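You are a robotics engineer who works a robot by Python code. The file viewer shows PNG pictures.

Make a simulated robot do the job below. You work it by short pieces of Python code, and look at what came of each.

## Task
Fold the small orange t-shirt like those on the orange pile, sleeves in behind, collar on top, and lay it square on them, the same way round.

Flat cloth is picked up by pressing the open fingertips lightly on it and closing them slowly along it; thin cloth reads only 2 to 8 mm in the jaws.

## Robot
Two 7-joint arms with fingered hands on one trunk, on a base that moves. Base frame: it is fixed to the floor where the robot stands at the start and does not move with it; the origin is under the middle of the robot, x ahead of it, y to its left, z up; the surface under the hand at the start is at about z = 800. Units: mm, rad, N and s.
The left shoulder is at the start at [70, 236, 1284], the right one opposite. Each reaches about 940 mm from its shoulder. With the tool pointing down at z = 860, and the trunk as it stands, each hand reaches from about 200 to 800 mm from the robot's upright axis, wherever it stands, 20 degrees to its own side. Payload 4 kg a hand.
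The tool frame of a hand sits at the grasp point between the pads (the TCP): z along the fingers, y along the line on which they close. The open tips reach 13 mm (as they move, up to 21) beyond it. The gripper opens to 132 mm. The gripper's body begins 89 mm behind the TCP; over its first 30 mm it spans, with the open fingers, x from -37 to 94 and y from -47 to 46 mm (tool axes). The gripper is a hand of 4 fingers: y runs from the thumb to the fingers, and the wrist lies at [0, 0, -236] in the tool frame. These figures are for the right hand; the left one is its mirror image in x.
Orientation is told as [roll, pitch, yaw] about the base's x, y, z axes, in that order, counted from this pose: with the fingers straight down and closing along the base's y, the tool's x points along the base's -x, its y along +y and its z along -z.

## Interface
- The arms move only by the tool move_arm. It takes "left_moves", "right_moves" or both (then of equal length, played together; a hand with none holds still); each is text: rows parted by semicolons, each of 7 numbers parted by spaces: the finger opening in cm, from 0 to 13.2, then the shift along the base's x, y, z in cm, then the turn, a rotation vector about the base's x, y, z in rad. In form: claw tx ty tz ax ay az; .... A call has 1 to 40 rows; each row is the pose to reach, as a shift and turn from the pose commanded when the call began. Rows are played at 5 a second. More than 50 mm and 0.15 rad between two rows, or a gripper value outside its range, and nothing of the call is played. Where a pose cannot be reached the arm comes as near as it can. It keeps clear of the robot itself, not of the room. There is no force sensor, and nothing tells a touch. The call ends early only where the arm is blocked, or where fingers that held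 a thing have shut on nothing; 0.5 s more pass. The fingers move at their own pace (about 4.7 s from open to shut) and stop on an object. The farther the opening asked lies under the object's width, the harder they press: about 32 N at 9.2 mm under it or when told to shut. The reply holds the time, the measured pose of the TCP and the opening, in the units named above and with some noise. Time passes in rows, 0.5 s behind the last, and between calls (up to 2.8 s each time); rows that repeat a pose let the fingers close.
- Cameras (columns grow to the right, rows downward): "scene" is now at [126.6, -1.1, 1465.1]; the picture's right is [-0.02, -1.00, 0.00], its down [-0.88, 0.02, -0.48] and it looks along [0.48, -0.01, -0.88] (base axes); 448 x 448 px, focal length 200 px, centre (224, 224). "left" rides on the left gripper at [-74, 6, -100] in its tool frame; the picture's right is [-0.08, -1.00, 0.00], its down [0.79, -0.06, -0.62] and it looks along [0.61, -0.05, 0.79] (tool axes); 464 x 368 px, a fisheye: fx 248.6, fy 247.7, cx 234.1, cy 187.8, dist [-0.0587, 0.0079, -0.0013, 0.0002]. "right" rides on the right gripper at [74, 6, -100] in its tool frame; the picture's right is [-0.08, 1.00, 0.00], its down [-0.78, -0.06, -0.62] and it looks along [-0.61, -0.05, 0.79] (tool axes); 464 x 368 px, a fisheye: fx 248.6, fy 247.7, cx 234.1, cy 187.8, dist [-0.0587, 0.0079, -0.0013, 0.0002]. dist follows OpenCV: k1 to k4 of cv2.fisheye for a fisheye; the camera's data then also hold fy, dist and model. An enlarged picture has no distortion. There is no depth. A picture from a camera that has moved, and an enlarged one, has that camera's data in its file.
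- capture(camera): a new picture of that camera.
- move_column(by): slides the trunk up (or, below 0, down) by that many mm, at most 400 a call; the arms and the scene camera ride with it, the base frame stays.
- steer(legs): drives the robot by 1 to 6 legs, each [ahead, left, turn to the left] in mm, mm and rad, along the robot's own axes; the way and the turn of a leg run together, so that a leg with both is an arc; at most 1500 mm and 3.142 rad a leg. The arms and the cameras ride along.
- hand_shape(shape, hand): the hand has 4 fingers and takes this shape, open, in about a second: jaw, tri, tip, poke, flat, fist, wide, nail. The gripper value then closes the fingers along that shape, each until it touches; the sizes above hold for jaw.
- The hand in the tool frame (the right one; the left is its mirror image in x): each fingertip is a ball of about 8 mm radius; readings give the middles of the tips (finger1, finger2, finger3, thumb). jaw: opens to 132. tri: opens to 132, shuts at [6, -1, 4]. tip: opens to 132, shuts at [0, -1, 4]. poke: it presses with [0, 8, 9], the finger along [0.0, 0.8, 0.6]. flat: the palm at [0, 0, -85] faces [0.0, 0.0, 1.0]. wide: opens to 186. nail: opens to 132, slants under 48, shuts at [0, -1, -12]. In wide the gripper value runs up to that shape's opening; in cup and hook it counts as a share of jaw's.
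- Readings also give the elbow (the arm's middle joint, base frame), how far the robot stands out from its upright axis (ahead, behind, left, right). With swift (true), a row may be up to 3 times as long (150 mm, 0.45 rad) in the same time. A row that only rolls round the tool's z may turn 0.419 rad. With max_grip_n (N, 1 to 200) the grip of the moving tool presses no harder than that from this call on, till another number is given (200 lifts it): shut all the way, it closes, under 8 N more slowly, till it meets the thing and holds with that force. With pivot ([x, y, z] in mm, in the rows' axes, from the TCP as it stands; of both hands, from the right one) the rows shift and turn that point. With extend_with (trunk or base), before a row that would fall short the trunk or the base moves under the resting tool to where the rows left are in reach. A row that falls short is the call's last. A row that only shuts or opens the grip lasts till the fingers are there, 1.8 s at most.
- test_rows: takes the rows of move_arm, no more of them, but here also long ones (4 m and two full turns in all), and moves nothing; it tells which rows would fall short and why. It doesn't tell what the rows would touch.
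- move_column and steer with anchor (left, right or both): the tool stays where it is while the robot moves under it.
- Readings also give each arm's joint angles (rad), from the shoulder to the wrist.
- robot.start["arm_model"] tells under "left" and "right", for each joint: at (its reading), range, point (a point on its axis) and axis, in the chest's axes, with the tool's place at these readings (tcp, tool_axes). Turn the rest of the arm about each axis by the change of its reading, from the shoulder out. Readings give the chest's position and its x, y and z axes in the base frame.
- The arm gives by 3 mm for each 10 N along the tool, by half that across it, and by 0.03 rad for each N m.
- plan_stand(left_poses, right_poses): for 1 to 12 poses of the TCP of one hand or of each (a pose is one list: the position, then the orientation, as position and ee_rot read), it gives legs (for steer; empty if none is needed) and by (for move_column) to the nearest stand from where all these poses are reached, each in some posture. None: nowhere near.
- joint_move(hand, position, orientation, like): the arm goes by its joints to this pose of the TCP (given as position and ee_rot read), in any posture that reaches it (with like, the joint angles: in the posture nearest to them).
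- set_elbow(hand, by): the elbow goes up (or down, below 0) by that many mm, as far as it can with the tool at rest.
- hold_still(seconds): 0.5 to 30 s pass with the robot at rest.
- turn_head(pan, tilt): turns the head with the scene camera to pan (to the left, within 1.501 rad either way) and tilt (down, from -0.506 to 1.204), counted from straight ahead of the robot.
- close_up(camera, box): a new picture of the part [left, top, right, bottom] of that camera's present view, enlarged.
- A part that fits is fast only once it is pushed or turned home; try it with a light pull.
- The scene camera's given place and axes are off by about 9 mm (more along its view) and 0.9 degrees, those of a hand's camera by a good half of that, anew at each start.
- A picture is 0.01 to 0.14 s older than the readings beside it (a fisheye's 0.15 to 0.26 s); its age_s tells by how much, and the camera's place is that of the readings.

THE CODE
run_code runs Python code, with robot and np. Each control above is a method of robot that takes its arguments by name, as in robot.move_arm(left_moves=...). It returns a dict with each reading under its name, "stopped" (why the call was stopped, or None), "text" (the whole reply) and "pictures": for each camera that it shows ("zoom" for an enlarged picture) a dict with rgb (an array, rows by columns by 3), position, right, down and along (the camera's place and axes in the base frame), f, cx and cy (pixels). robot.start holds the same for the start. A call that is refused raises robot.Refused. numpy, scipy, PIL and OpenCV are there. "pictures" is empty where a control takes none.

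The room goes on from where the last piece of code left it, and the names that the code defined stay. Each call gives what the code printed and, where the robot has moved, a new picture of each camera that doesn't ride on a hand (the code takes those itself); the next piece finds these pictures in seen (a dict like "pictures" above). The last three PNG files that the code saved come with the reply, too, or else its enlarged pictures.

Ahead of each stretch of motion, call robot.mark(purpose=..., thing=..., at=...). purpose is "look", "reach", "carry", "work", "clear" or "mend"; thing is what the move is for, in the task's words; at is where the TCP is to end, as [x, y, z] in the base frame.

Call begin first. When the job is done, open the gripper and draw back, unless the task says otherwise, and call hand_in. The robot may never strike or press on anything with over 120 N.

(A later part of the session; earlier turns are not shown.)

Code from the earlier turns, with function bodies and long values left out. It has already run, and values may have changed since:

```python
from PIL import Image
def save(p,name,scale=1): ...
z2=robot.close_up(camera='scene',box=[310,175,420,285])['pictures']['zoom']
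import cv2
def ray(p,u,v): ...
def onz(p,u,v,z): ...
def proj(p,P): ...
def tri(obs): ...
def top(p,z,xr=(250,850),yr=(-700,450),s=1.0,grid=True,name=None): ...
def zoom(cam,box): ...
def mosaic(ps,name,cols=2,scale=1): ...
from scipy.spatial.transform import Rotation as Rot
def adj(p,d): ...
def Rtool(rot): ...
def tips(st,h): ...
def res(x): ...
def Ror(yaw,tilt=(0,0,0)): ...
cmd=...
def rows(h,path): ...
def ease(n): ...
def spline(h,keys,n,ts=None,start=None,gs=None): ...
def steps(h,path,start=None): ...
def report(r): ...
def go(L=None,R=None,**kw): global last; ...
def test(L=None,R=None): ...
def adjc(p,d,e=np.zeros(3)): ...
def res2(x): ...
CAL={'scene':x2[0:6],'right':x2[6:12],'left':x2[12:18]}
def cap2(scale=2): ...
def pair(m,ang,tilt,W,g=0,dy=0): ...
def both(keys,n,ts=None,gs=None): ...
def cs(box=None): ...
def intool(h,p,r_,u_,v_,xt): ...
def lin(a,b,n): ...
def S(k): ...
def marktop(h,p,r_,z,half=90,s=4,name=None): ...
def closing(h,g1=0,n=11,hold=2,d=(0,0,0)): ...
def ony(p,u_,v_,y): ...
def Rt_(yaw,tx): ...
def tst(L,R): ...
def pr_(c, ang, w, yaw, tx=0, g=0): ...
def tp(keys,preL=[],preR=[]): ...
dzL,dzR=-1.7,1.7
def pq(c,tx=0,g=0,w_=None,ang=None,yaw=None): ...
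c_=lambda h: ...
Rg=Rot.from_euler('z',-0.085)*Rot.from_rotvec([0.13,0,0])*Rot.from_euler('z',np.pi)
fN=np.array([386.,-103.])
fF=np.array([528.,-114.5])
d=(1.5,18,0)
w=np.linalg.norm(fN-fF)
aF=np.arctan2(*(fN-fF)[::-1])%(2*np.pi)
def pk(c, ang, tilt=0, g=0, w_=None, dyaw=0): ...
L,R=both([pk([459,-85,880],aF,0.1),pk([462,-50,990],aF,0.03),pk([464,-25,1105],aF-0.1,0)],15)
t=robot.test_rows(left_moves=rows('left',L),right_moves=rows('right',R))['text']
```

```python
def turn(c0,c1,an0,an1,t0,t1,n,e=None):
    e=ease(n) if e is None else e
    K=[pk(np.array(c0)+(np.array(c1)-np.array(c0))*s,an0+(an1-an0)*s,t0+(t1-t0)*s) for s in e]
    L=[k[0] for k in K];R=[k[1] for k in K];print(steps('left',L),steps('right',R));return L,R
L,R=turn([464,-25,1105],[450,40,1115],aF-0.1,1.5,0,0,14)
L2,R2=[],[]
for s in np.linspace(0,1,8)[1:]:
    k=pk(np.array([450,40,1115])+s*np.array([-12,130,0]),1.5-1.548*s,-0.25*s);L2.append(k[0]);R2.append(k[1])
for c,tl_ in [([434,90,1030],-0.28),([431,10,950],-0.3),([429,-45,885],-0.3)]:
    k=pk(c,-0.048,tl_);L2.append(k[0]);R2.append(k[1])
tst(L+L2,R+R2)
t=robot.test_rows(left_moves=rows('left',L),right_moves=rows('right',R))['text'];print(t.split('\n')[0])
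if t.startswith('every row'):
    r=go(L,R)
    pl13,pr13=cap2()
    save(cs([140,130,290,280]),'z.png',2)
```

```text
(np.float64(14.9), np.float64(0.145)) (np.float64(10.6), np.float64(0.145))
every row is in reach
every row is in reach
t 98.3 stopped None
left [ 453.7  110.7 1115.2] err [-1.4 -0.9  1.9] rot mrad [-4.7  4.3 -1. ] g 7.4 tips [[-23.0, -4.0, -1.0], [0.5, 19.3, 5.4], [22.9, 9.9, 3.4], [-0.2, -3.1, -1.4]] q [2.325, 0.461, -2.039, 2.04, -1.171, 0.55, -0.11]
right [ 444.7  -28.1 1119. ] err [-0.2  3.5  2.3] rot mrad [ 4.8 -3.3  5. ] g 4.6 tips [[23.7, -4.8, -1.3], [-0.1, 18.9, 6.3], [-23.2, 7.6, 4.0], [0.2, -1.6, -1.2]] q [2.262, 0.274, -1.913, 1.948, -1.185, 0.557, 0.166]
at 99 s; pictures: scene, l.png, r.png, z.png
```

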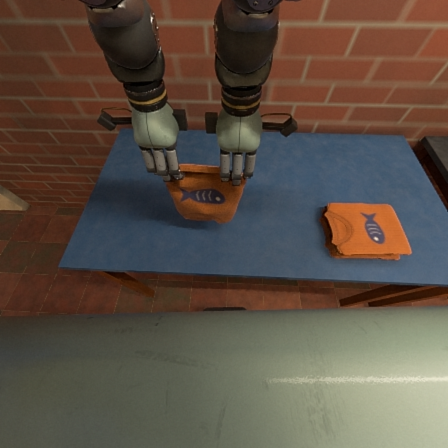

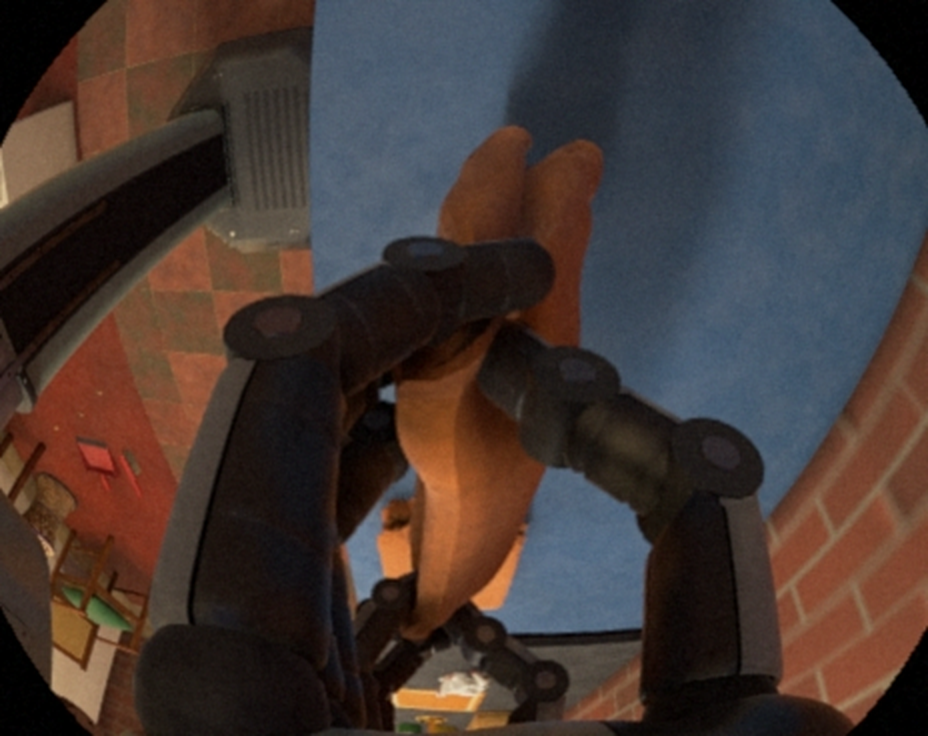

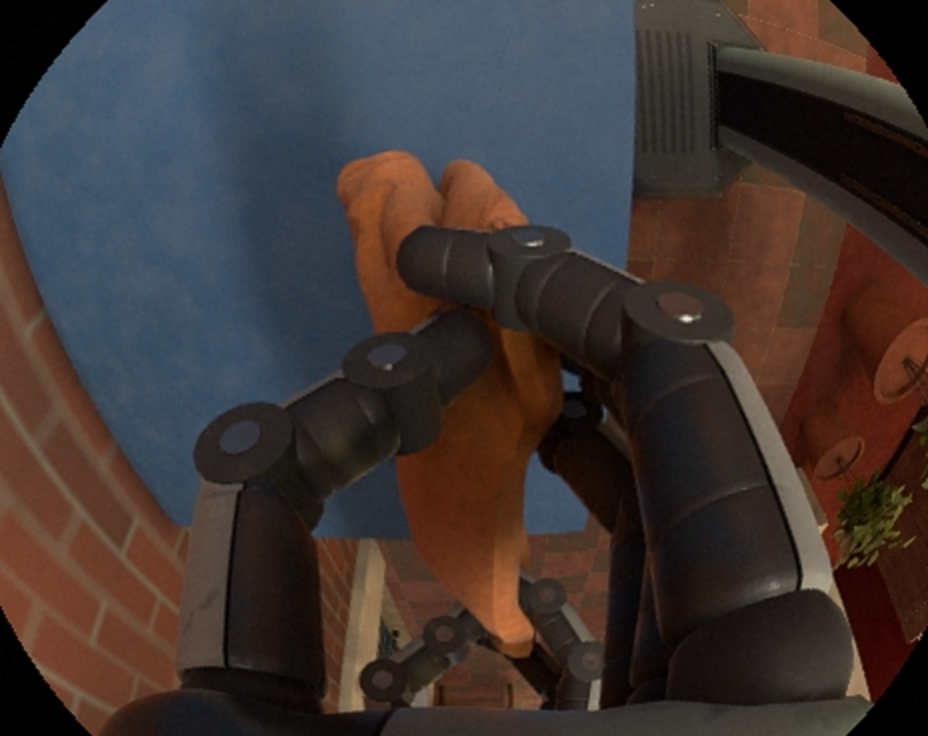

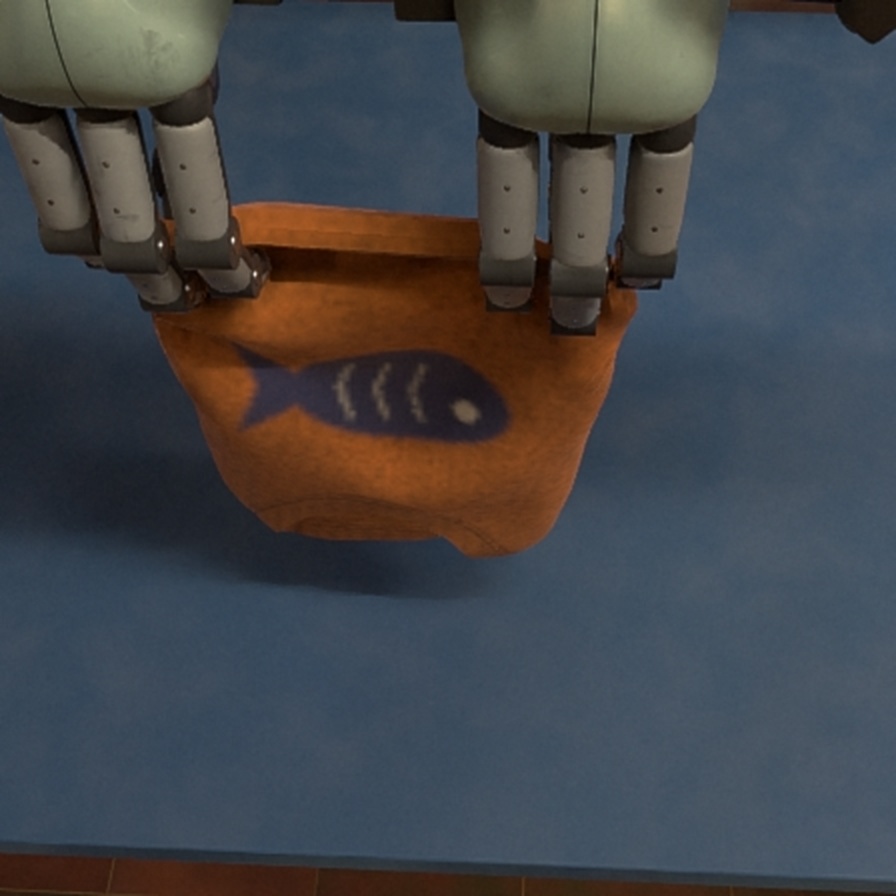

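```python
w=137.5
L,R=turn([450,40,1115],[440,170,1115],1.5,-0.048,0,-0.25,15)
t=robot.test_rows(left_moves=rows('left',L),right_moves=rows('right',R))['text'];print(t.split('\n')[0])
if t.startswith('every row'):
    r=go(L,R)
    if not r['stopped'] and min(r['left_grip_width'],r['right_grip_width'])>1.5:
        r0=r
        r=robot.steer(legs=[[0,-520,0]]);print(r['text'])
    pl13,pr13=cap2()
    save(cs([130,150,300,300]),'z.png',2)
```

```text
(np.float64(9.6), np.float64(0.146)) (np.float64(21.1), np.float64(0.146))
every row is in reach
t 103.7 stopped None
left [ 506.8  168.2 1113.9] err [-2.4  1.5  0.6] rot mrad [-2.   0.1  2. ] g 6.9 tips [[-23.0, -4.0, -1.0], [0.5, 19.3, 5.4], [22.9, 9.9, 3.4], [-0.5, -0.3, -1.9]] q [2.433, 0.227, -2.332, 1.855, -1.155, 0.623, -1.822]
right [ 370.7  174.5 1118.8] err [-0.1  1.2  2.1] rot mrad [-4.2 -3.8  4. ] g 3.9 tips [[23.0, -6.6, -2.1], [0.0, 20.2, 7.3], [-22.6, 7.7, 3.5], [0.1, 0.6, -1.4]] q [2.018, -0.04, -1.552, 1.806, -1.216, 0.332, 2.007]
clock: 107.3
left_position: [507.0, -353.4, 1114.0]
left_ee_rot: [0.248, 0.0, -0.042]
left_grip_width: 6.9
left_shape: jaw
left_fingertips: [[-23.0, -4.0, -1.0], [0.5, 19.3, 5.4], [23.3, 8.6, 4.0], [-0.5, -0.3, -1.9]]
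left_joint angles: [2.433, 0.227, -2.33, 1.855, -1.155, 0.623, -1.822]
left_elbow: [310.1, -230.1, 1530.0]
right_position: [371.3, -347.5, 1118.2]
right_ee_rot: [0.253, -0.005, -0.049]
right_grip_width: 3.9
right_shape: jaw
right_fingertips: [[23.0, -6.6, -2.1], [0.0, 20.2, 8.9], [-22.6, 7.7, 3.5], [0.1, 0.6, -1.4]]
right_joint angles: [2.014, -0.037, -1.55, 1.81, -1.215, 0.323, 2.018]
right_elbow: [382.9, -712.1, 1433.2]
trunk travel left (down, up): [-763.0, 177.0]
robot x, y, heading: [-1.8, -522.9, 0.002]
stands out: [610.0, 290.0, 360.0, 300.0]
chest position: [5.1, -521.9, 1283.2]
chest axes: [[1.0, 0.0027, -0.0035], [-0.0027, 1.0, 0.0001], [0.0035, -0.0001, 1.0]]
head pan, tilt: [-0.019, 1.063]
at 108 s; pictures: scene, l.png, r.png, z.png
```

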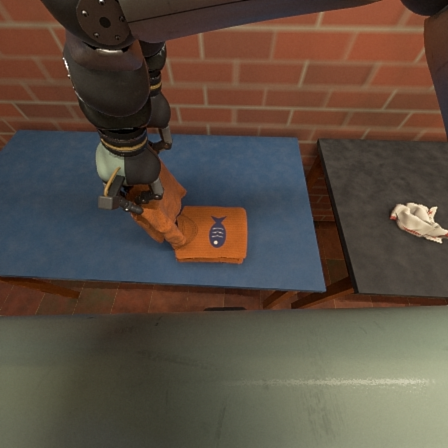

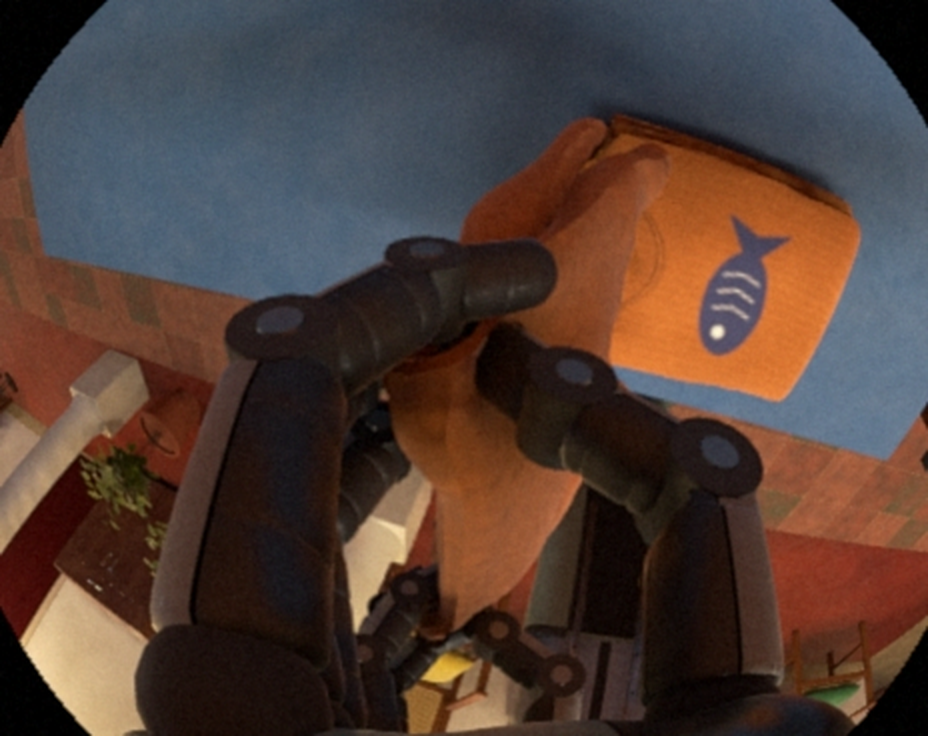

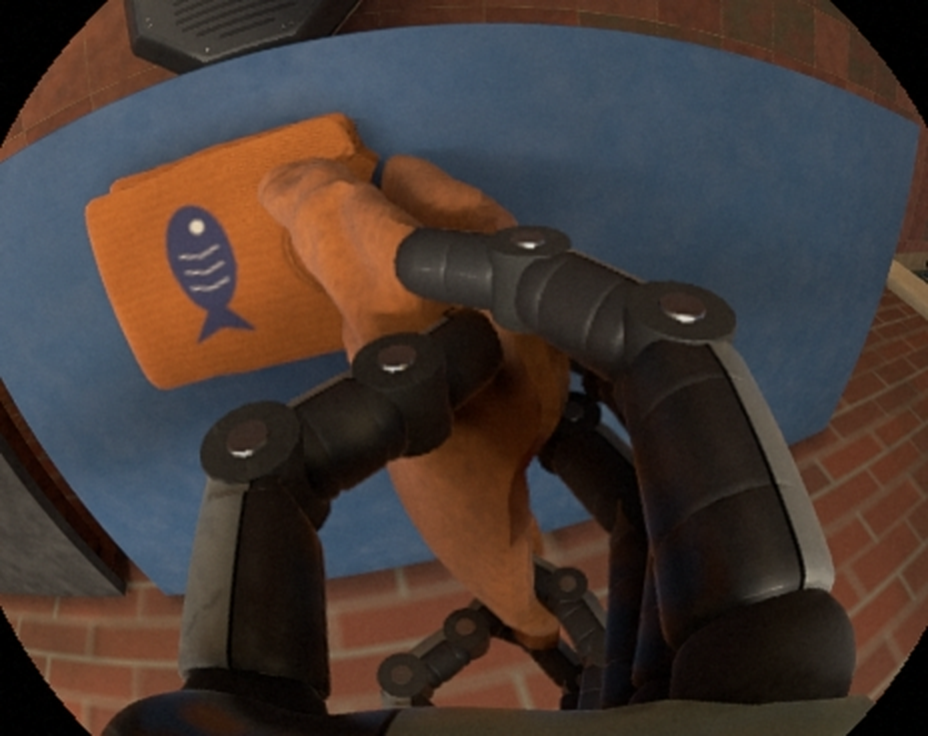

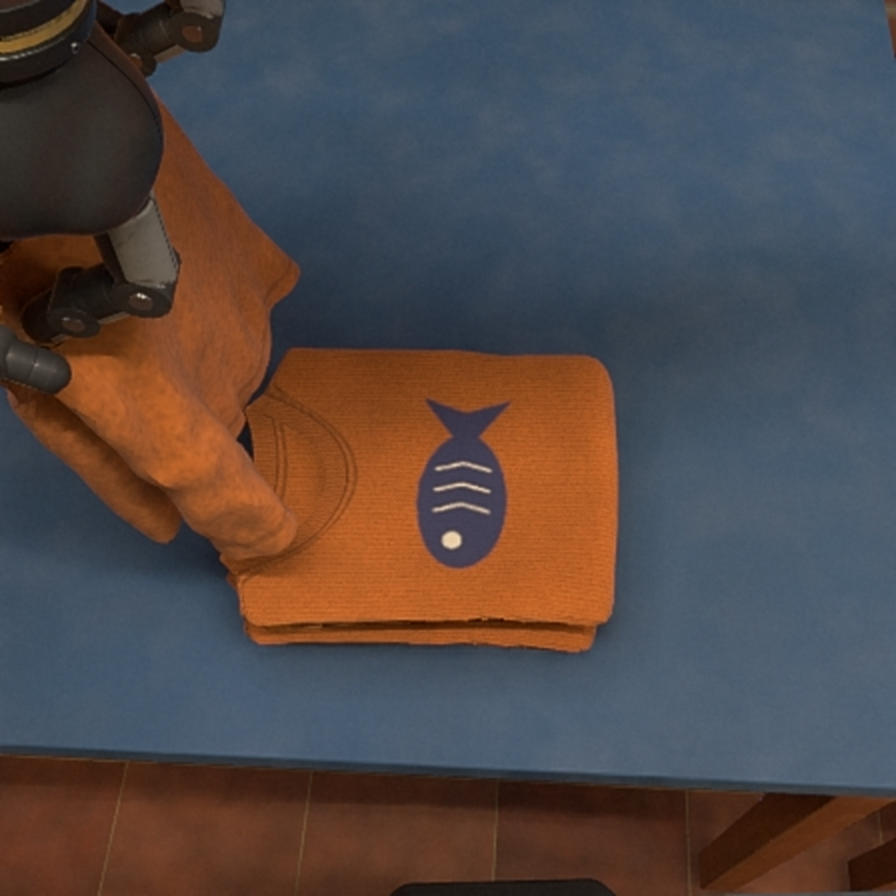

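```python
for h in cmd:
    cmd[h]['p']=cmd[h]['p']+np.array([0.4,-521.8,0])
zz=cs([130,150,300,300]);print(zz['rgb'].shape)
ql,qr=adjc(pl13,CAL['left']),adjc(pr13,CAL['right'])
print('hem far',tri([(zz,299/2,272/2),(ql,667/2,160/2)]))
print('hem near',tri([(zz,296/2,522/2),(qr,262/2,190/2)]))
print('hem near b',tri([(zz,255/2,560/2),(qr,300/2,160/2)]))
print('shoulder near',tri([(zz,168/2,540/2),(qr,392/2,158/2)]))
z2c=adjc(z2,CAL['scene'])
for n,o in dict(eye=[(zz,451/2,540/2),(z2c,270,259),(ql,717/2,331/2),(qr,196/2,227/2)],t1=[(zz,425/2,399/2),(z2c,204,152),(ql,731/2,215/2),(qr,255/2,329/2)],t2=[(zz,512/2,401/2),(z2c,271,153),(ql,791/2,238/2),(qr,197/2,342/2)]).items():
    print(n,tri(o),tri(o[:2])[0],tri([o[0],o[2],o[3]])[0])
ia=top(cs([160,185,260,285]),853,(300,570),(-640,-310),1.6);ib=top(qr,853,(300,570),(-640,-310),1.6);ic=top(ql,853,(300,570),(-640,-310),1.6)
Image.fromarray(np.vstack([np.hstack([ia,ib]),np.hstack([ic,ic*0])])).save('t1.png')
save(cs([120,160,210,260]),'z.png',2)
```

```text
(448, 448, 3)
hem far (array([ 531.9, -409.9,  946.5]), [3.5, 3.5])
hem near (array([ 358.6, -416.5,  952.4]), [3.4, 3.4])
hem near b (array([ 349.3, -393.2,  931.7]), [0.3, 0.3])
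shoulder near (array([ 363.9, -342.2,  925.4]), [1.5, 1.5])
eye (array([ 389.7, -495.6,  857.8]), [1.4, 0.9, 3.7, 4.5]) [ 389.6 -494.8  860.2] [ 389.7 -495.5  856.9]
t1 (array([ 490.1, -478.3,  858.8]), [1.8, 0.5, 4.4, 4.8]) [ 490.5 -477.6  860.2] [ 490.  -478.4  858.5]
t2 (array([ 486.8, -534.3,  858.5]), [2.2, 1.3, 3.3, 5.8]) [ 488.4 -534.9  859.1] [ 486.7 -534.4  857.4]
at 110 s; pictures: t1.png, z.png
```

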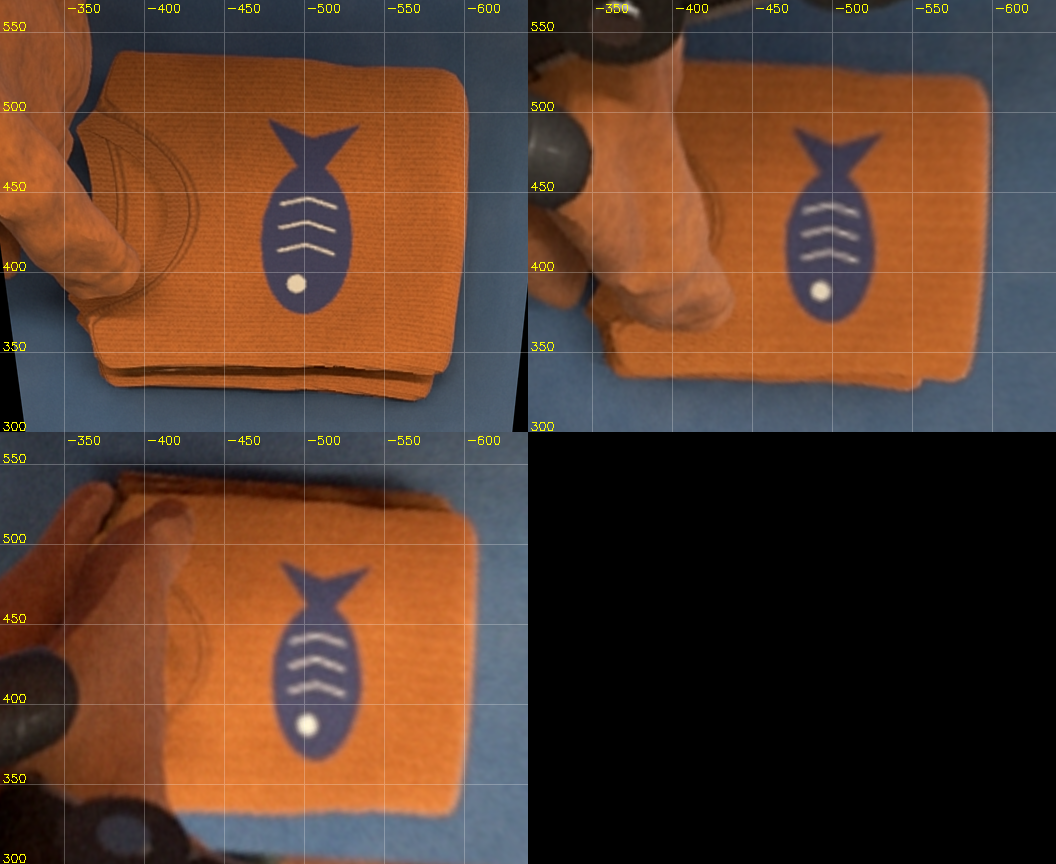

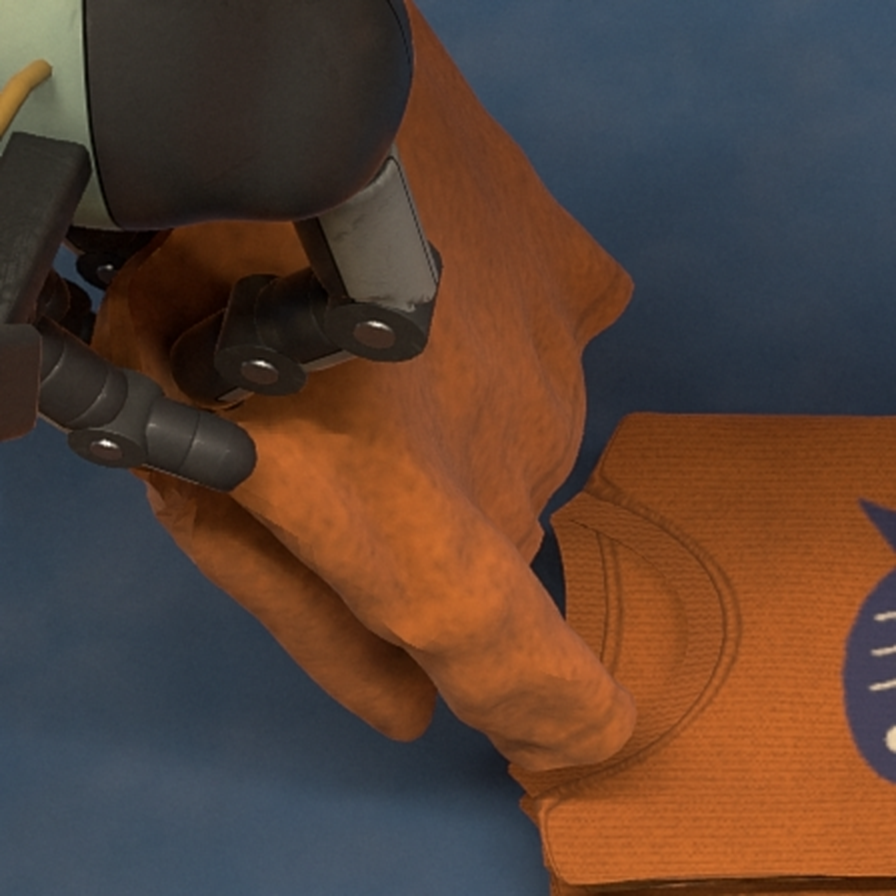

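```python
a=zoom('right',[120,65,220,165]);b=zoom('left',[260,50,350,140])
save(a,'a.png',2);save(b,'b.png',2)
c=cs([160,190,200,250]);im=np.clip(c['rgb'].astype(float)*1.4,0,255).astype(np.uint8);Image.fromarray(im).resize((896,896),Image.LANCZOS).save('c.png')
```

```text
at 110 s; pictures: a.png, b.png, c.png
```

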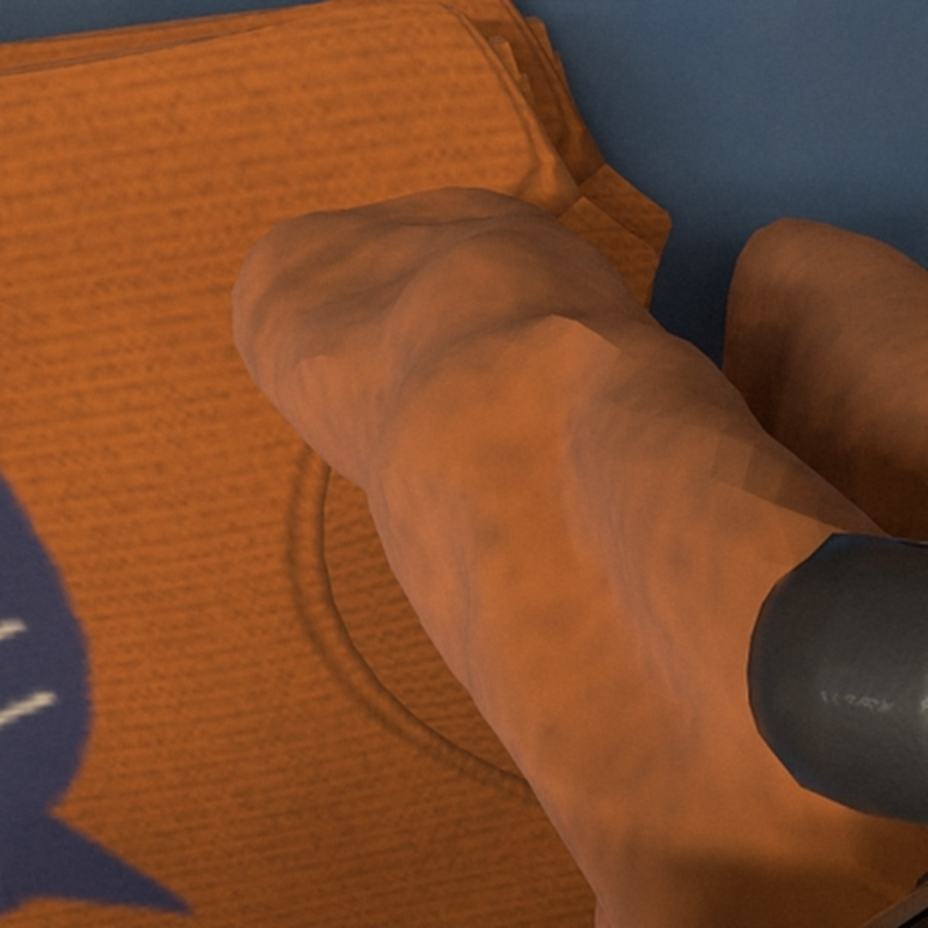

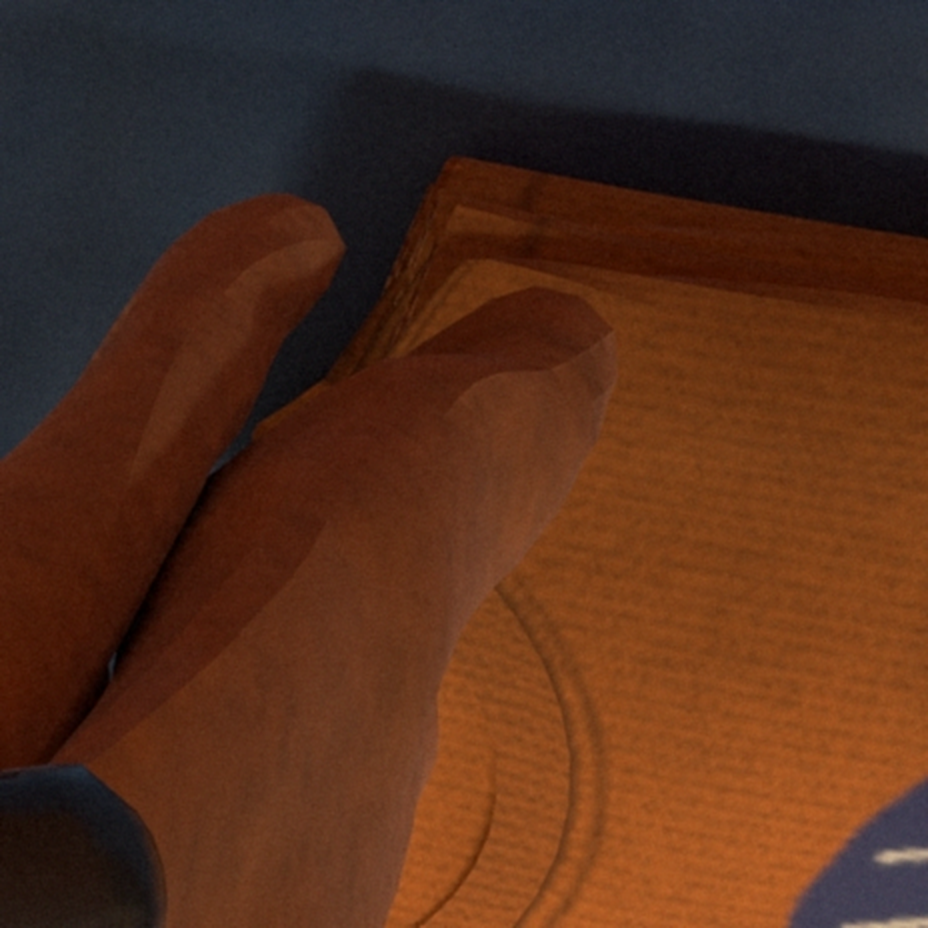

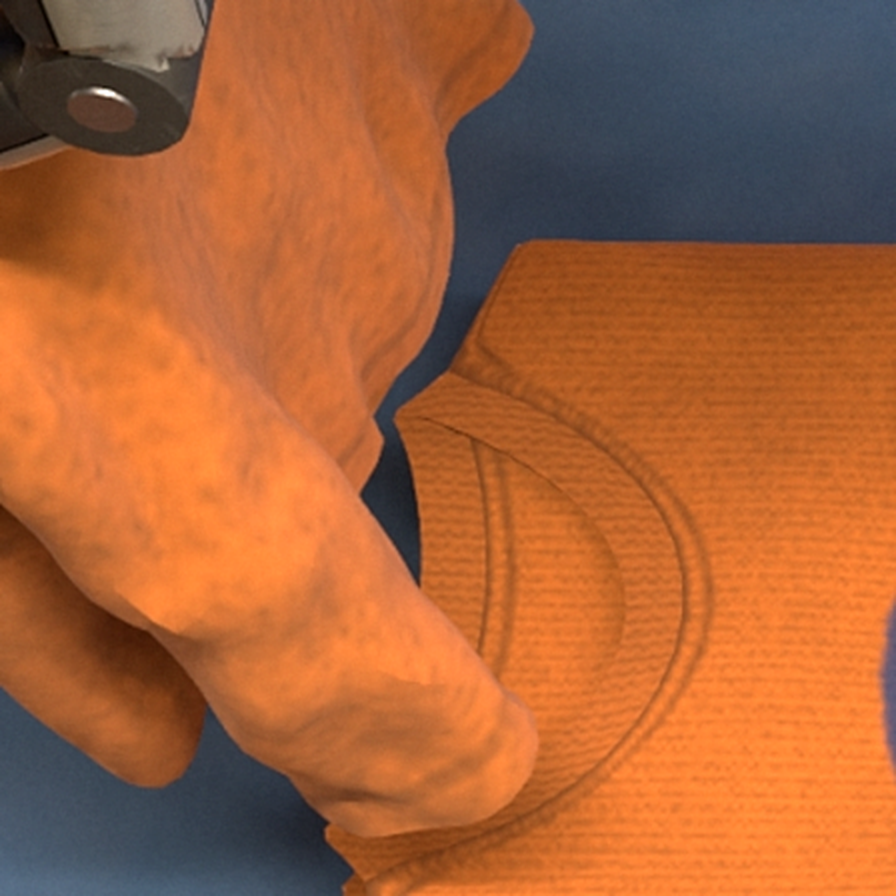

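```python
print('far shoulder',onz(ql,597/2,125/2,925),'near',onz(qr,400/2,158/2,925))
an=-0.048
keys=[pk([440,-300,1075],an,-0.33),pk([438,-288,1035],an,-0.38),pk([434,-380,1012],an,-0.34),pk([430,-475,962],an,-0.3),pk([427,-545,892],an,-0.3)]
L,R=both(keys,24)
tst(L,R)
for tl_ in [0.4,0.5]:
    k=pk([427,-556,884],an,-tl_);print(tl_);tst(L+[k[0]],R+[k[1]])
```

```text
far shoulder [ 542.5 -373.2  925. ] near [ 363.8 -336.6  925. ]
(np.float64(30.3), np.float64(0.023)) (np.float64(30.3), np.float64(0.023))
every row is in reach
0.4
left hand would fall short: row 25 (row 25: the arm would meet the other arm; short by 5.0 mm and 0.035 rad; the last pose is in reach with the trunk moved by 100.0 mm; with extend_with the robot looks for a place from which the rows are in reach)
0.5
left hand would fall short: row 25 (row 25: the arm would meet the other arm; short by 8.0 mm and 0.122 rad; the last pose is in reach with the trunk moved by 100.0 mm; with extend_with the robot looks for a place from which the rows are in reach)
at 110 s; pictures: scene
```

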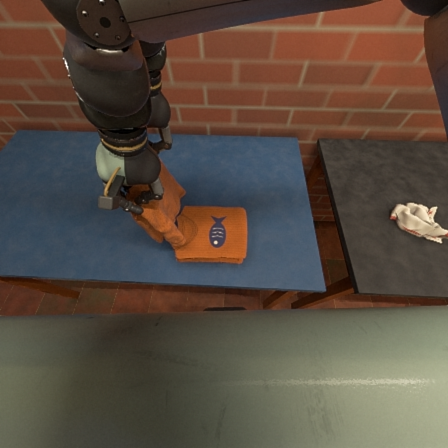

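```python
robot.mark(purpose='carry',thing='folded orange t-shirt, lay it on the orange pile',at=[495.,-557.,884.])
keys=[pk([432,-302,1078],an,-0.33),pk([425,-288,1038],an,-0.38),pk([423,-335,1022],an,-0.36),pk([422,-400,1005],an,-0.33)]
L,R=both(keys,15)
t=robot.test_rows(left_moves=rows('left',L),right_moves=rows('right',R))['text'];print(t.split('\n')[0])
if t.startswith('every row'):
    r=go(L,R)
    pl14,pr14=cap2()
    save(cs([140,170,260,290]),'z.png',2)
```

```text
(np.float64(24.5), np.float64(0.024)) (np.float64(24.5), np.float64(0.024))
every row is in reach
t 113.0 stopped None
left [ 487.5 -401.2 1003. ] err [-3.7  2.1 -0.3] rot mrad [1.1 2.  4. ] g 6.9 tips [[-23.0, -4.0, -1.0], [0.5, 19.3, 5.4], [23.3, 8.6, 4.0], [-0.5, -0.3, -1.9]] q [2.126, 0.094, -2.22, 1.829, -1.234, 0.396, -1.635]
right [ 354.4 -395.7 1008.1] err [1.6 1.  1.4] rot mrad [ 3.8 -5.2  1. ] g 3.9 tips [[23.0, -6.6, -2.1], [0.0, 20.2, 8.9], [-23.6, 5.8, 3.6], [0.1, 0.6, -1.4]] q [1.82, 0.119, -1.721, 2.084, -1.049, 0.002, 2.037]
at 114 s; pictures: scene, l.png, r.png, z.png
```

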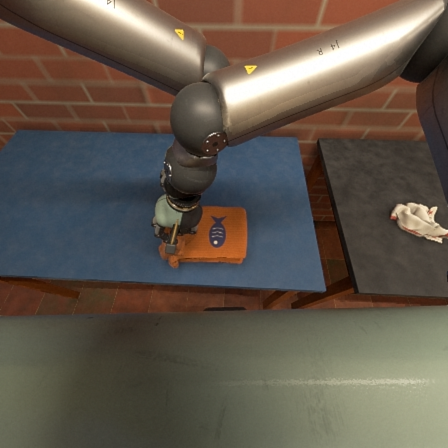

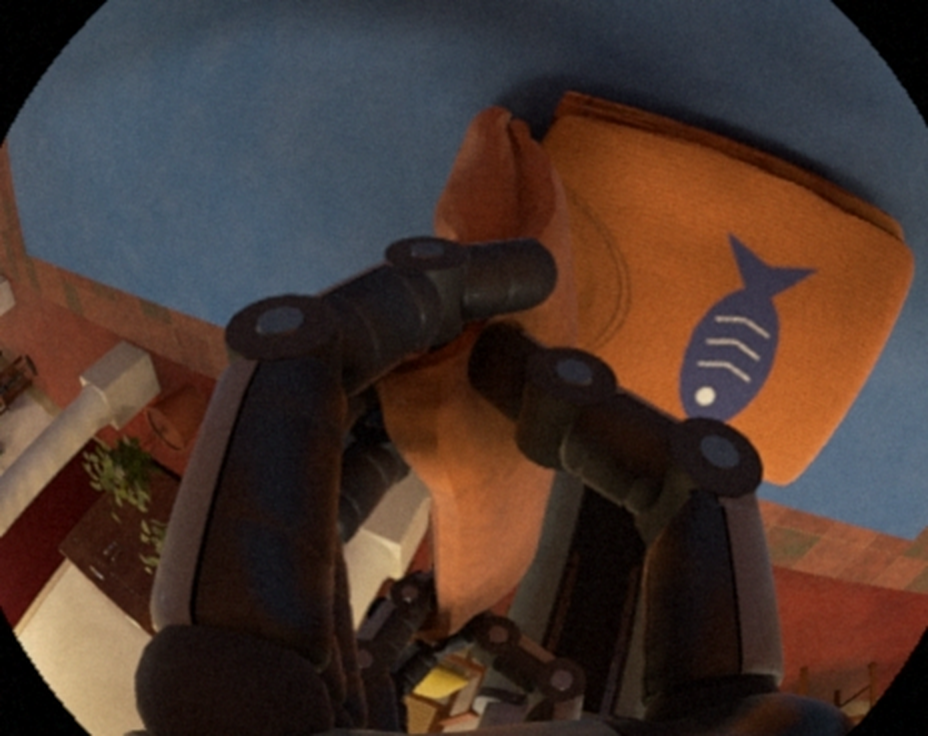

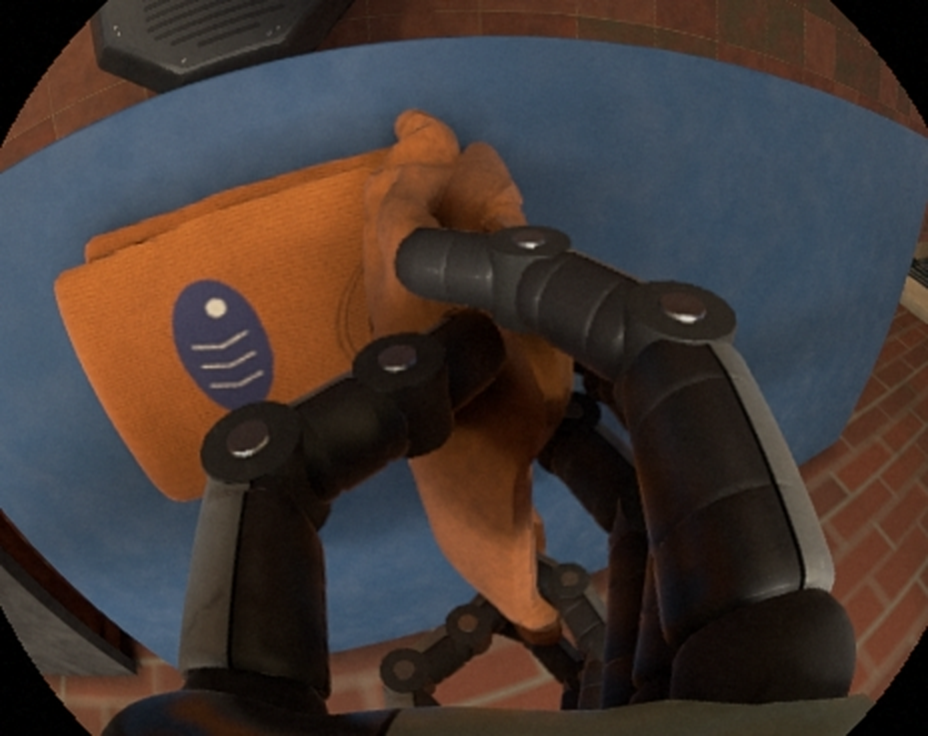

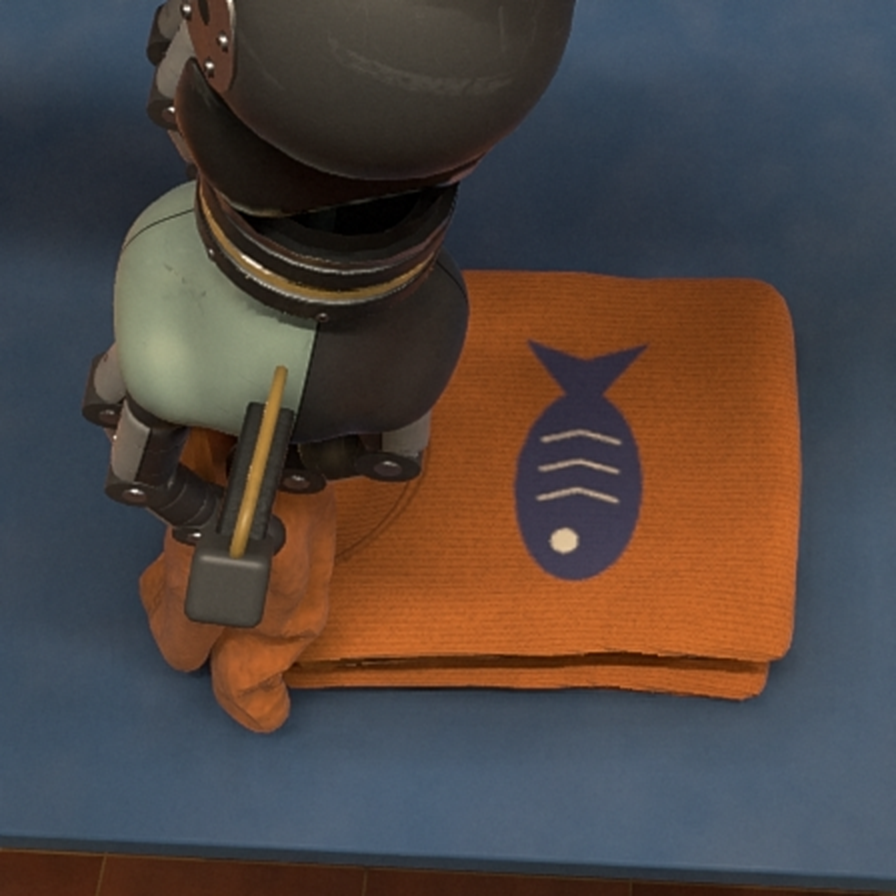

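```python
w=134.5
keys=[pk([430,-485,965],an,-0.31),pk([429,-546,894],an,-0.3)]
L,R=both(keys,13)
t=robot.test_rows(left_moves=rows('left',L),right_moves=rows('right',R))['text'];print(t.split('\n')[0])
if t.startswith('every row'):
    r=go(L,R)
    pl15,pr15=cap2()
    save(cs([150,175,270,295]),'z.png',2)
```

```text
(np.float64(19.1), np.float64(0.004)) (np.float64(19.1), np.float64(0.004))
every row is in reach
t 118.7 stopped None
left [ 493.  -548.5  893. ] err [-3.7  0.8  0.7] rot mrad [ 2.  -0.1  8. ] g 7.1 tips [[-23.0, -4.0, -1.0], [0.5, 19.3, 5.4], [22.8, 9.7, 4.2], [-0.5, -0.3, -1.9]] q [1.689, -0.236, -2.058, 1.286, -1.41, 0.218, -1.703]
right [ 362.4 -542.   898. ] err [1.1 0.7 2.3] rot mrad [ 4.7 -7.2  3. ] g 3.9 tips [[23.0, -6.6, -2.1], [0.0, 20.2, 8.9], [-23.3, 7.7, 4.4], [0.1, 0.6, -1.4]] q [1.637, 0.506, -1.967, 2.246, -0.941, -0.234, 1.684]
at 119 s; pictures: scene, l.png, r.png, z.png
```

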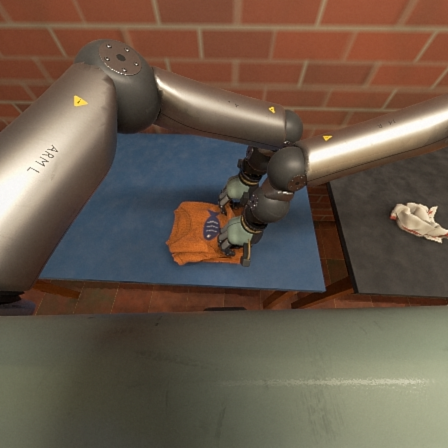

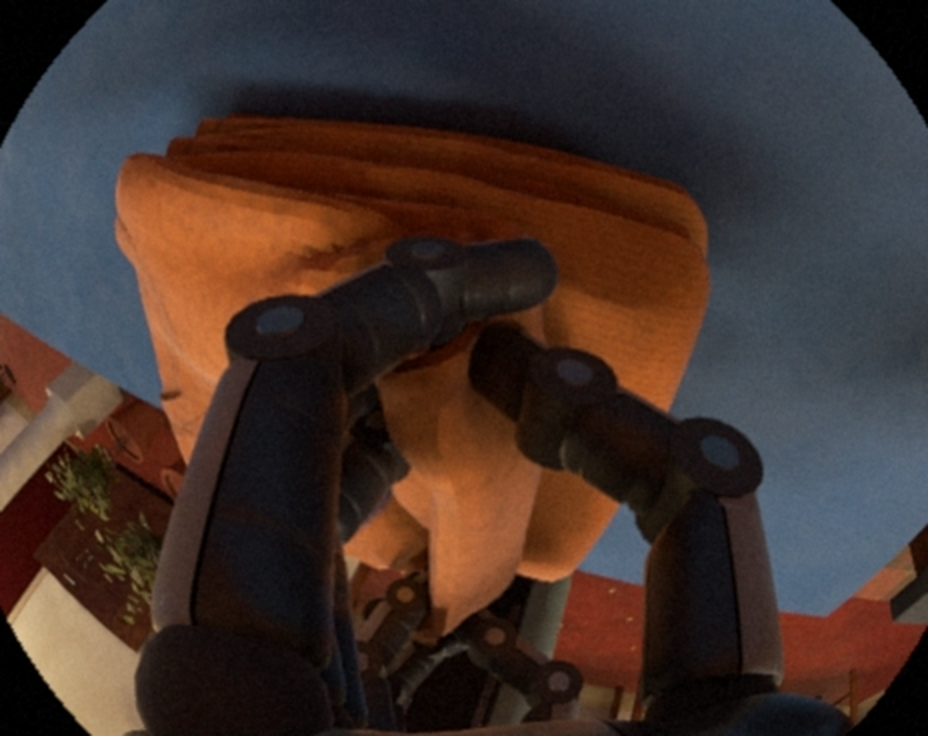

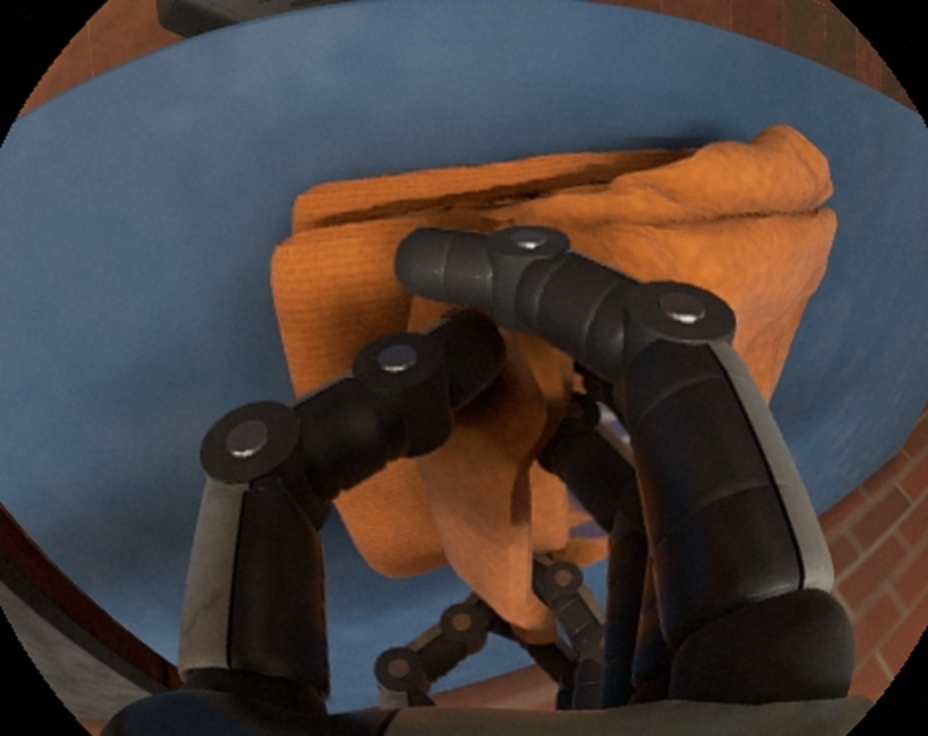

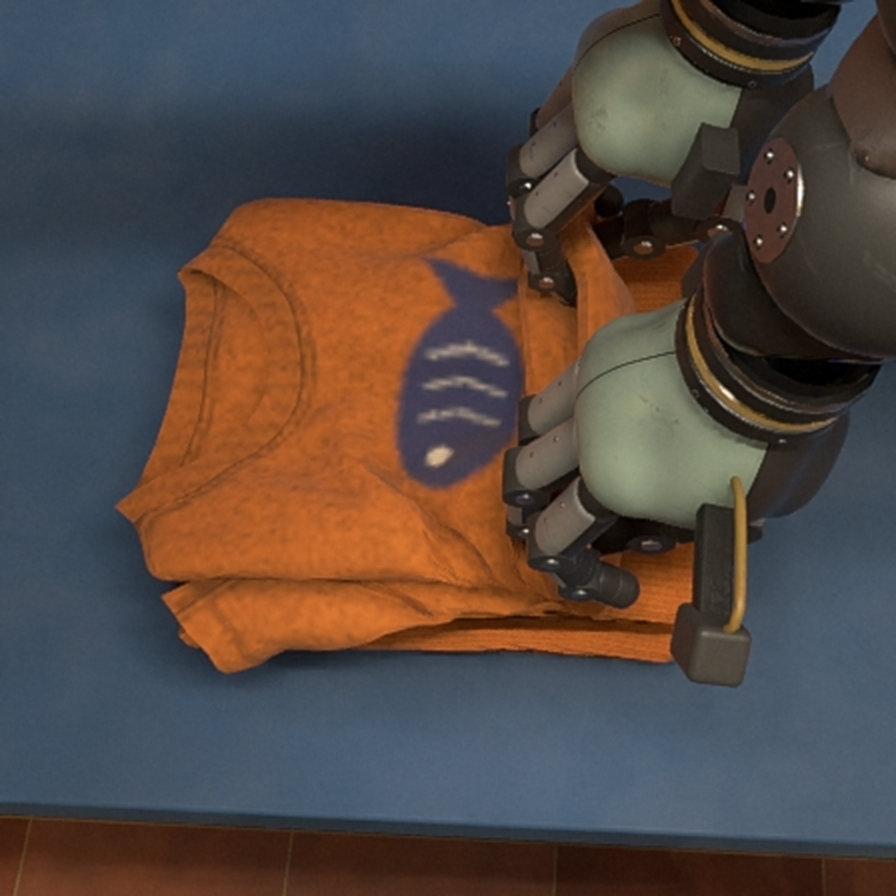

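```python
zz=cs([150,175,270,295]);ql,qr=adjc(pl15,CAL['left']),adjc(pr15,CAL['right'])
print('hem corner',tri([(zz,222/2,672/2),(qr,783/2,126/2)]))
print('hem inner',tri([(zz,163/2,597/2),(qr,833/2,190/2)]))
print('near shoulder',tri([(zz,153/2,574/2),(qr,834/2,212/2)]))
print('far shoulder',tri([(zz,245/2,202/2),(ql,128/2,160/2)]))
print('far collar',tri([(zz,178/2,272/2),(ql,117/2,232/2)]))
pile=np.array([[381,-350],[336,-370],[333,-587],[521,-599],[535,-386],[489,-357]])
def over(p,z,s=2.4,xr=(280,600),yr=(-650,-280)):
    im=top(p,z,xr,yr,s)
    pts=np.stack([(yr[1]-pile[:,1])*s,(xr[1]-pile[:,0])*s],1).astype(np.int32)
    cv2.polylines(im,[pts],True,(0,255,0),1);return im
Image.fromarray(over(zz,882)).save('t1.png')
save(zoom('right',[250,40,440,170]),'a.png',2)
```

```text
hem corner (array([ 318.4, -386.7,  858.5]), [0.1, 0.1])
hem inner (array([ 343.6, -363.9,  875.8]), [1.1, 1.1])
near shoulder (array([ 354.6, -358.5,  875.2]), [0.5, 0.5])
far shoulder (array([ 537.7, -383.7,  872.8]), [4.3, 4.3])
far collar (array([ 501.2, -355.4,  869.4]), [4.8, 4.8])
at 119 s; pictures: t1.png, a.png
```

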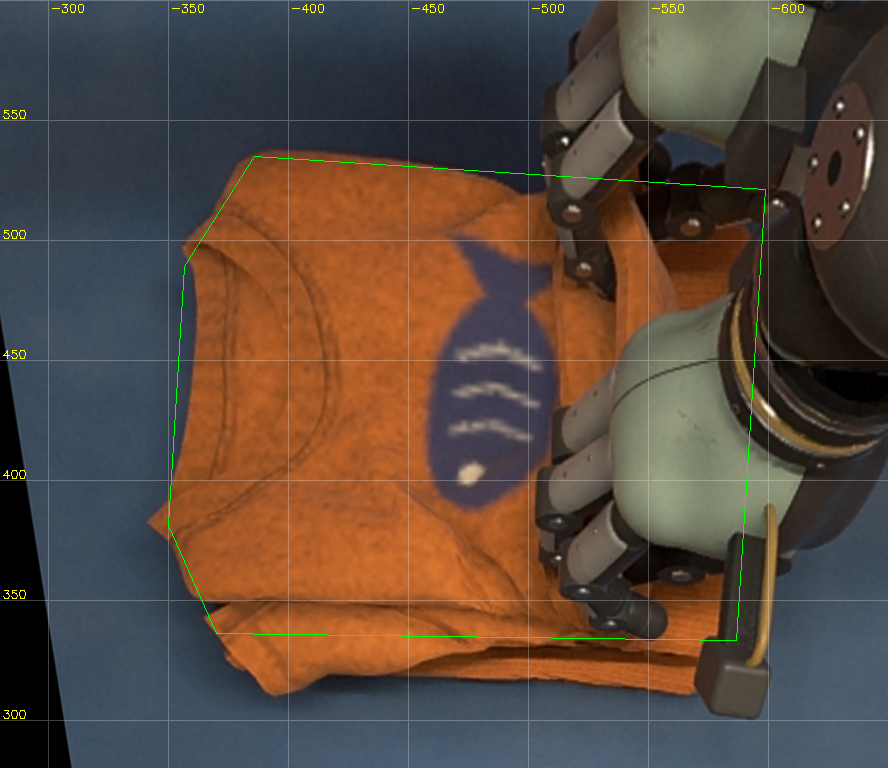

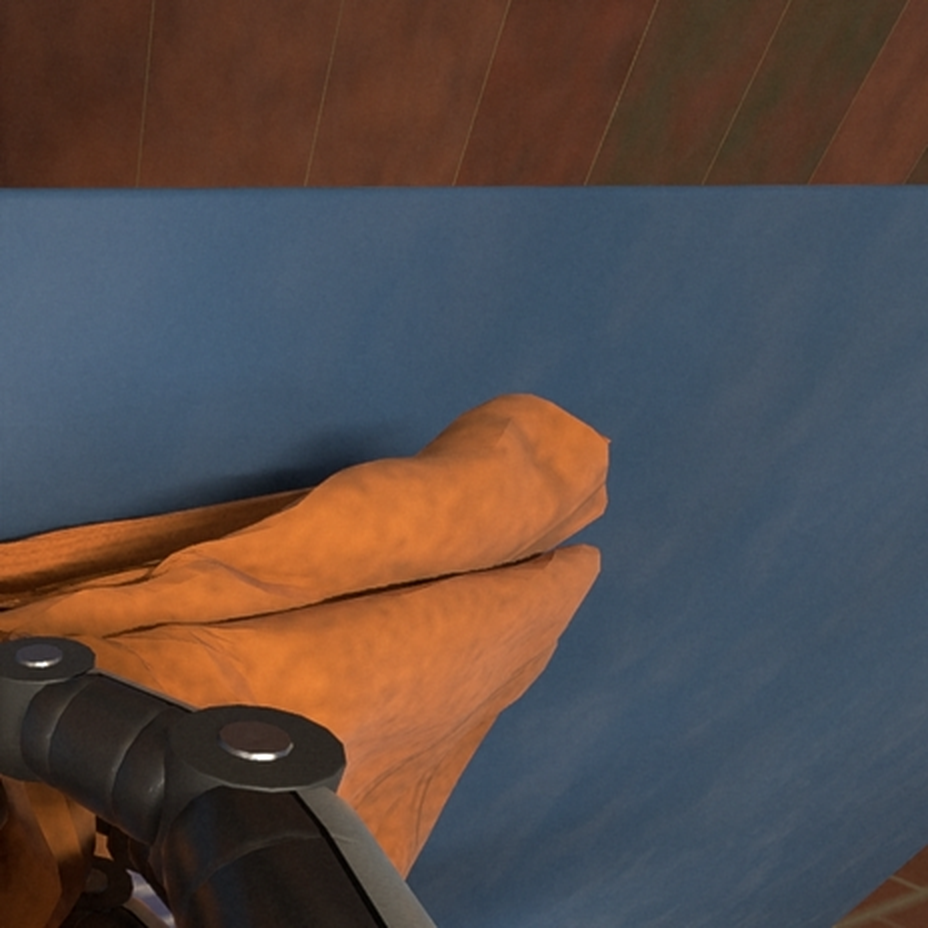

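```python
k=pk([433,-556,885],an,-0.3)
L=spline('left',[k[0]],3);R=spline('right',[k[1]],3)
k1=pk([433,-565,889],an,-0.3,62)
L1=lin(L[-1],k1[0],12);R1_=lin(R[-1],k1[1],12)
k2=pk([433,-570,925],an,-0.25,62)
kl=[k2[0],(np.array([520,-545,985]),Ror(an,(0.08,0,0)),62)];kr=[k2[1],(np.array([355,-600,990]),Ror(an,(0.2,0,0)),62)]
L2=spline('left',kl,8,[0,0.4,1],start=S(L1[-1]));R2=spline('right',kr,8,[0,0.4,1],start=S(R1_[-1]))
t=robot.test_rows(left_moves=rows('left',L+L1+L2),right_moves=rows('right',R+R1_+R2))['text'];print(t.split('\n')[0])
if t.startswith('every row'):
    r=go(L,R)
    robot.mark(purpose='clear',thing='folded orange t-shirt on the pile',at=[520.,-545.,985.])
    r=go(L1+L2,R1_+R2)
    pl16,pr16=cap2()
    save(cs([150,175,270,295]),'z.png',2)
```

```text
every row is in reach
t 119.6 stopped None
left [ 497.1 -558.   884.8] err [-3.6  1.3  1.5] rot mrad [3.1 1.9 8. ] g 7.1 tips [[-23.0, -4.0, -1.0], [0.5, 19.3, 5.4], [22.8, 9.7, 4.2], [-0.5, -0.3, -1.9]] q [1.67, -0.276, -2.079, 1.213, -1.403, 0.23, -1.73]
right [ 365.9 -551.   889.8] err [0.6 1.7 3.1] rot mrad [ 6.8 -5.3  3. ] g 3.9 tips [[23.0, -6.6, -2.1], [0.0, 20.2, 8.9], [-23.3, 7.7, 4.4], [0.1, 0.6, -1.4]] q [1.62, 0.536, -1.981, 2.234, -0.925, -0.241, 1.635]
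t 127.3 stopped None
left [ 517.6 -544.9  985.9] err [-2.4  0.1  0.9] rot mrad [0.3 5.2 5.8] g 60.7 tips [[-22.6, 39.0, 4.8], [-0.1, 39.1, 5.0], [23.0, 38.7, 5.4], [0.3, -39.7, 3.6]] q [1.923, -0.017, -2.012, 1.501, -1.232, 0.379, -1.698]
right [ 355.  -600.   991.8] err [0.  0.  1.8] rot mrad [ 2.2 -0.6 -5. ] g 60.7 tips [[22.7, 39.3, 4.6], [0.0, 38.8, 4.6], [-23.0, 38.4, 6.5], [-0.1, -40.2, 4.8]] q [1.892, 0.628, -1.864, 2.409, -1.115, 0.052, 1.826]
at 127 s; pictures: scene, l.png, r.png, z.png
```

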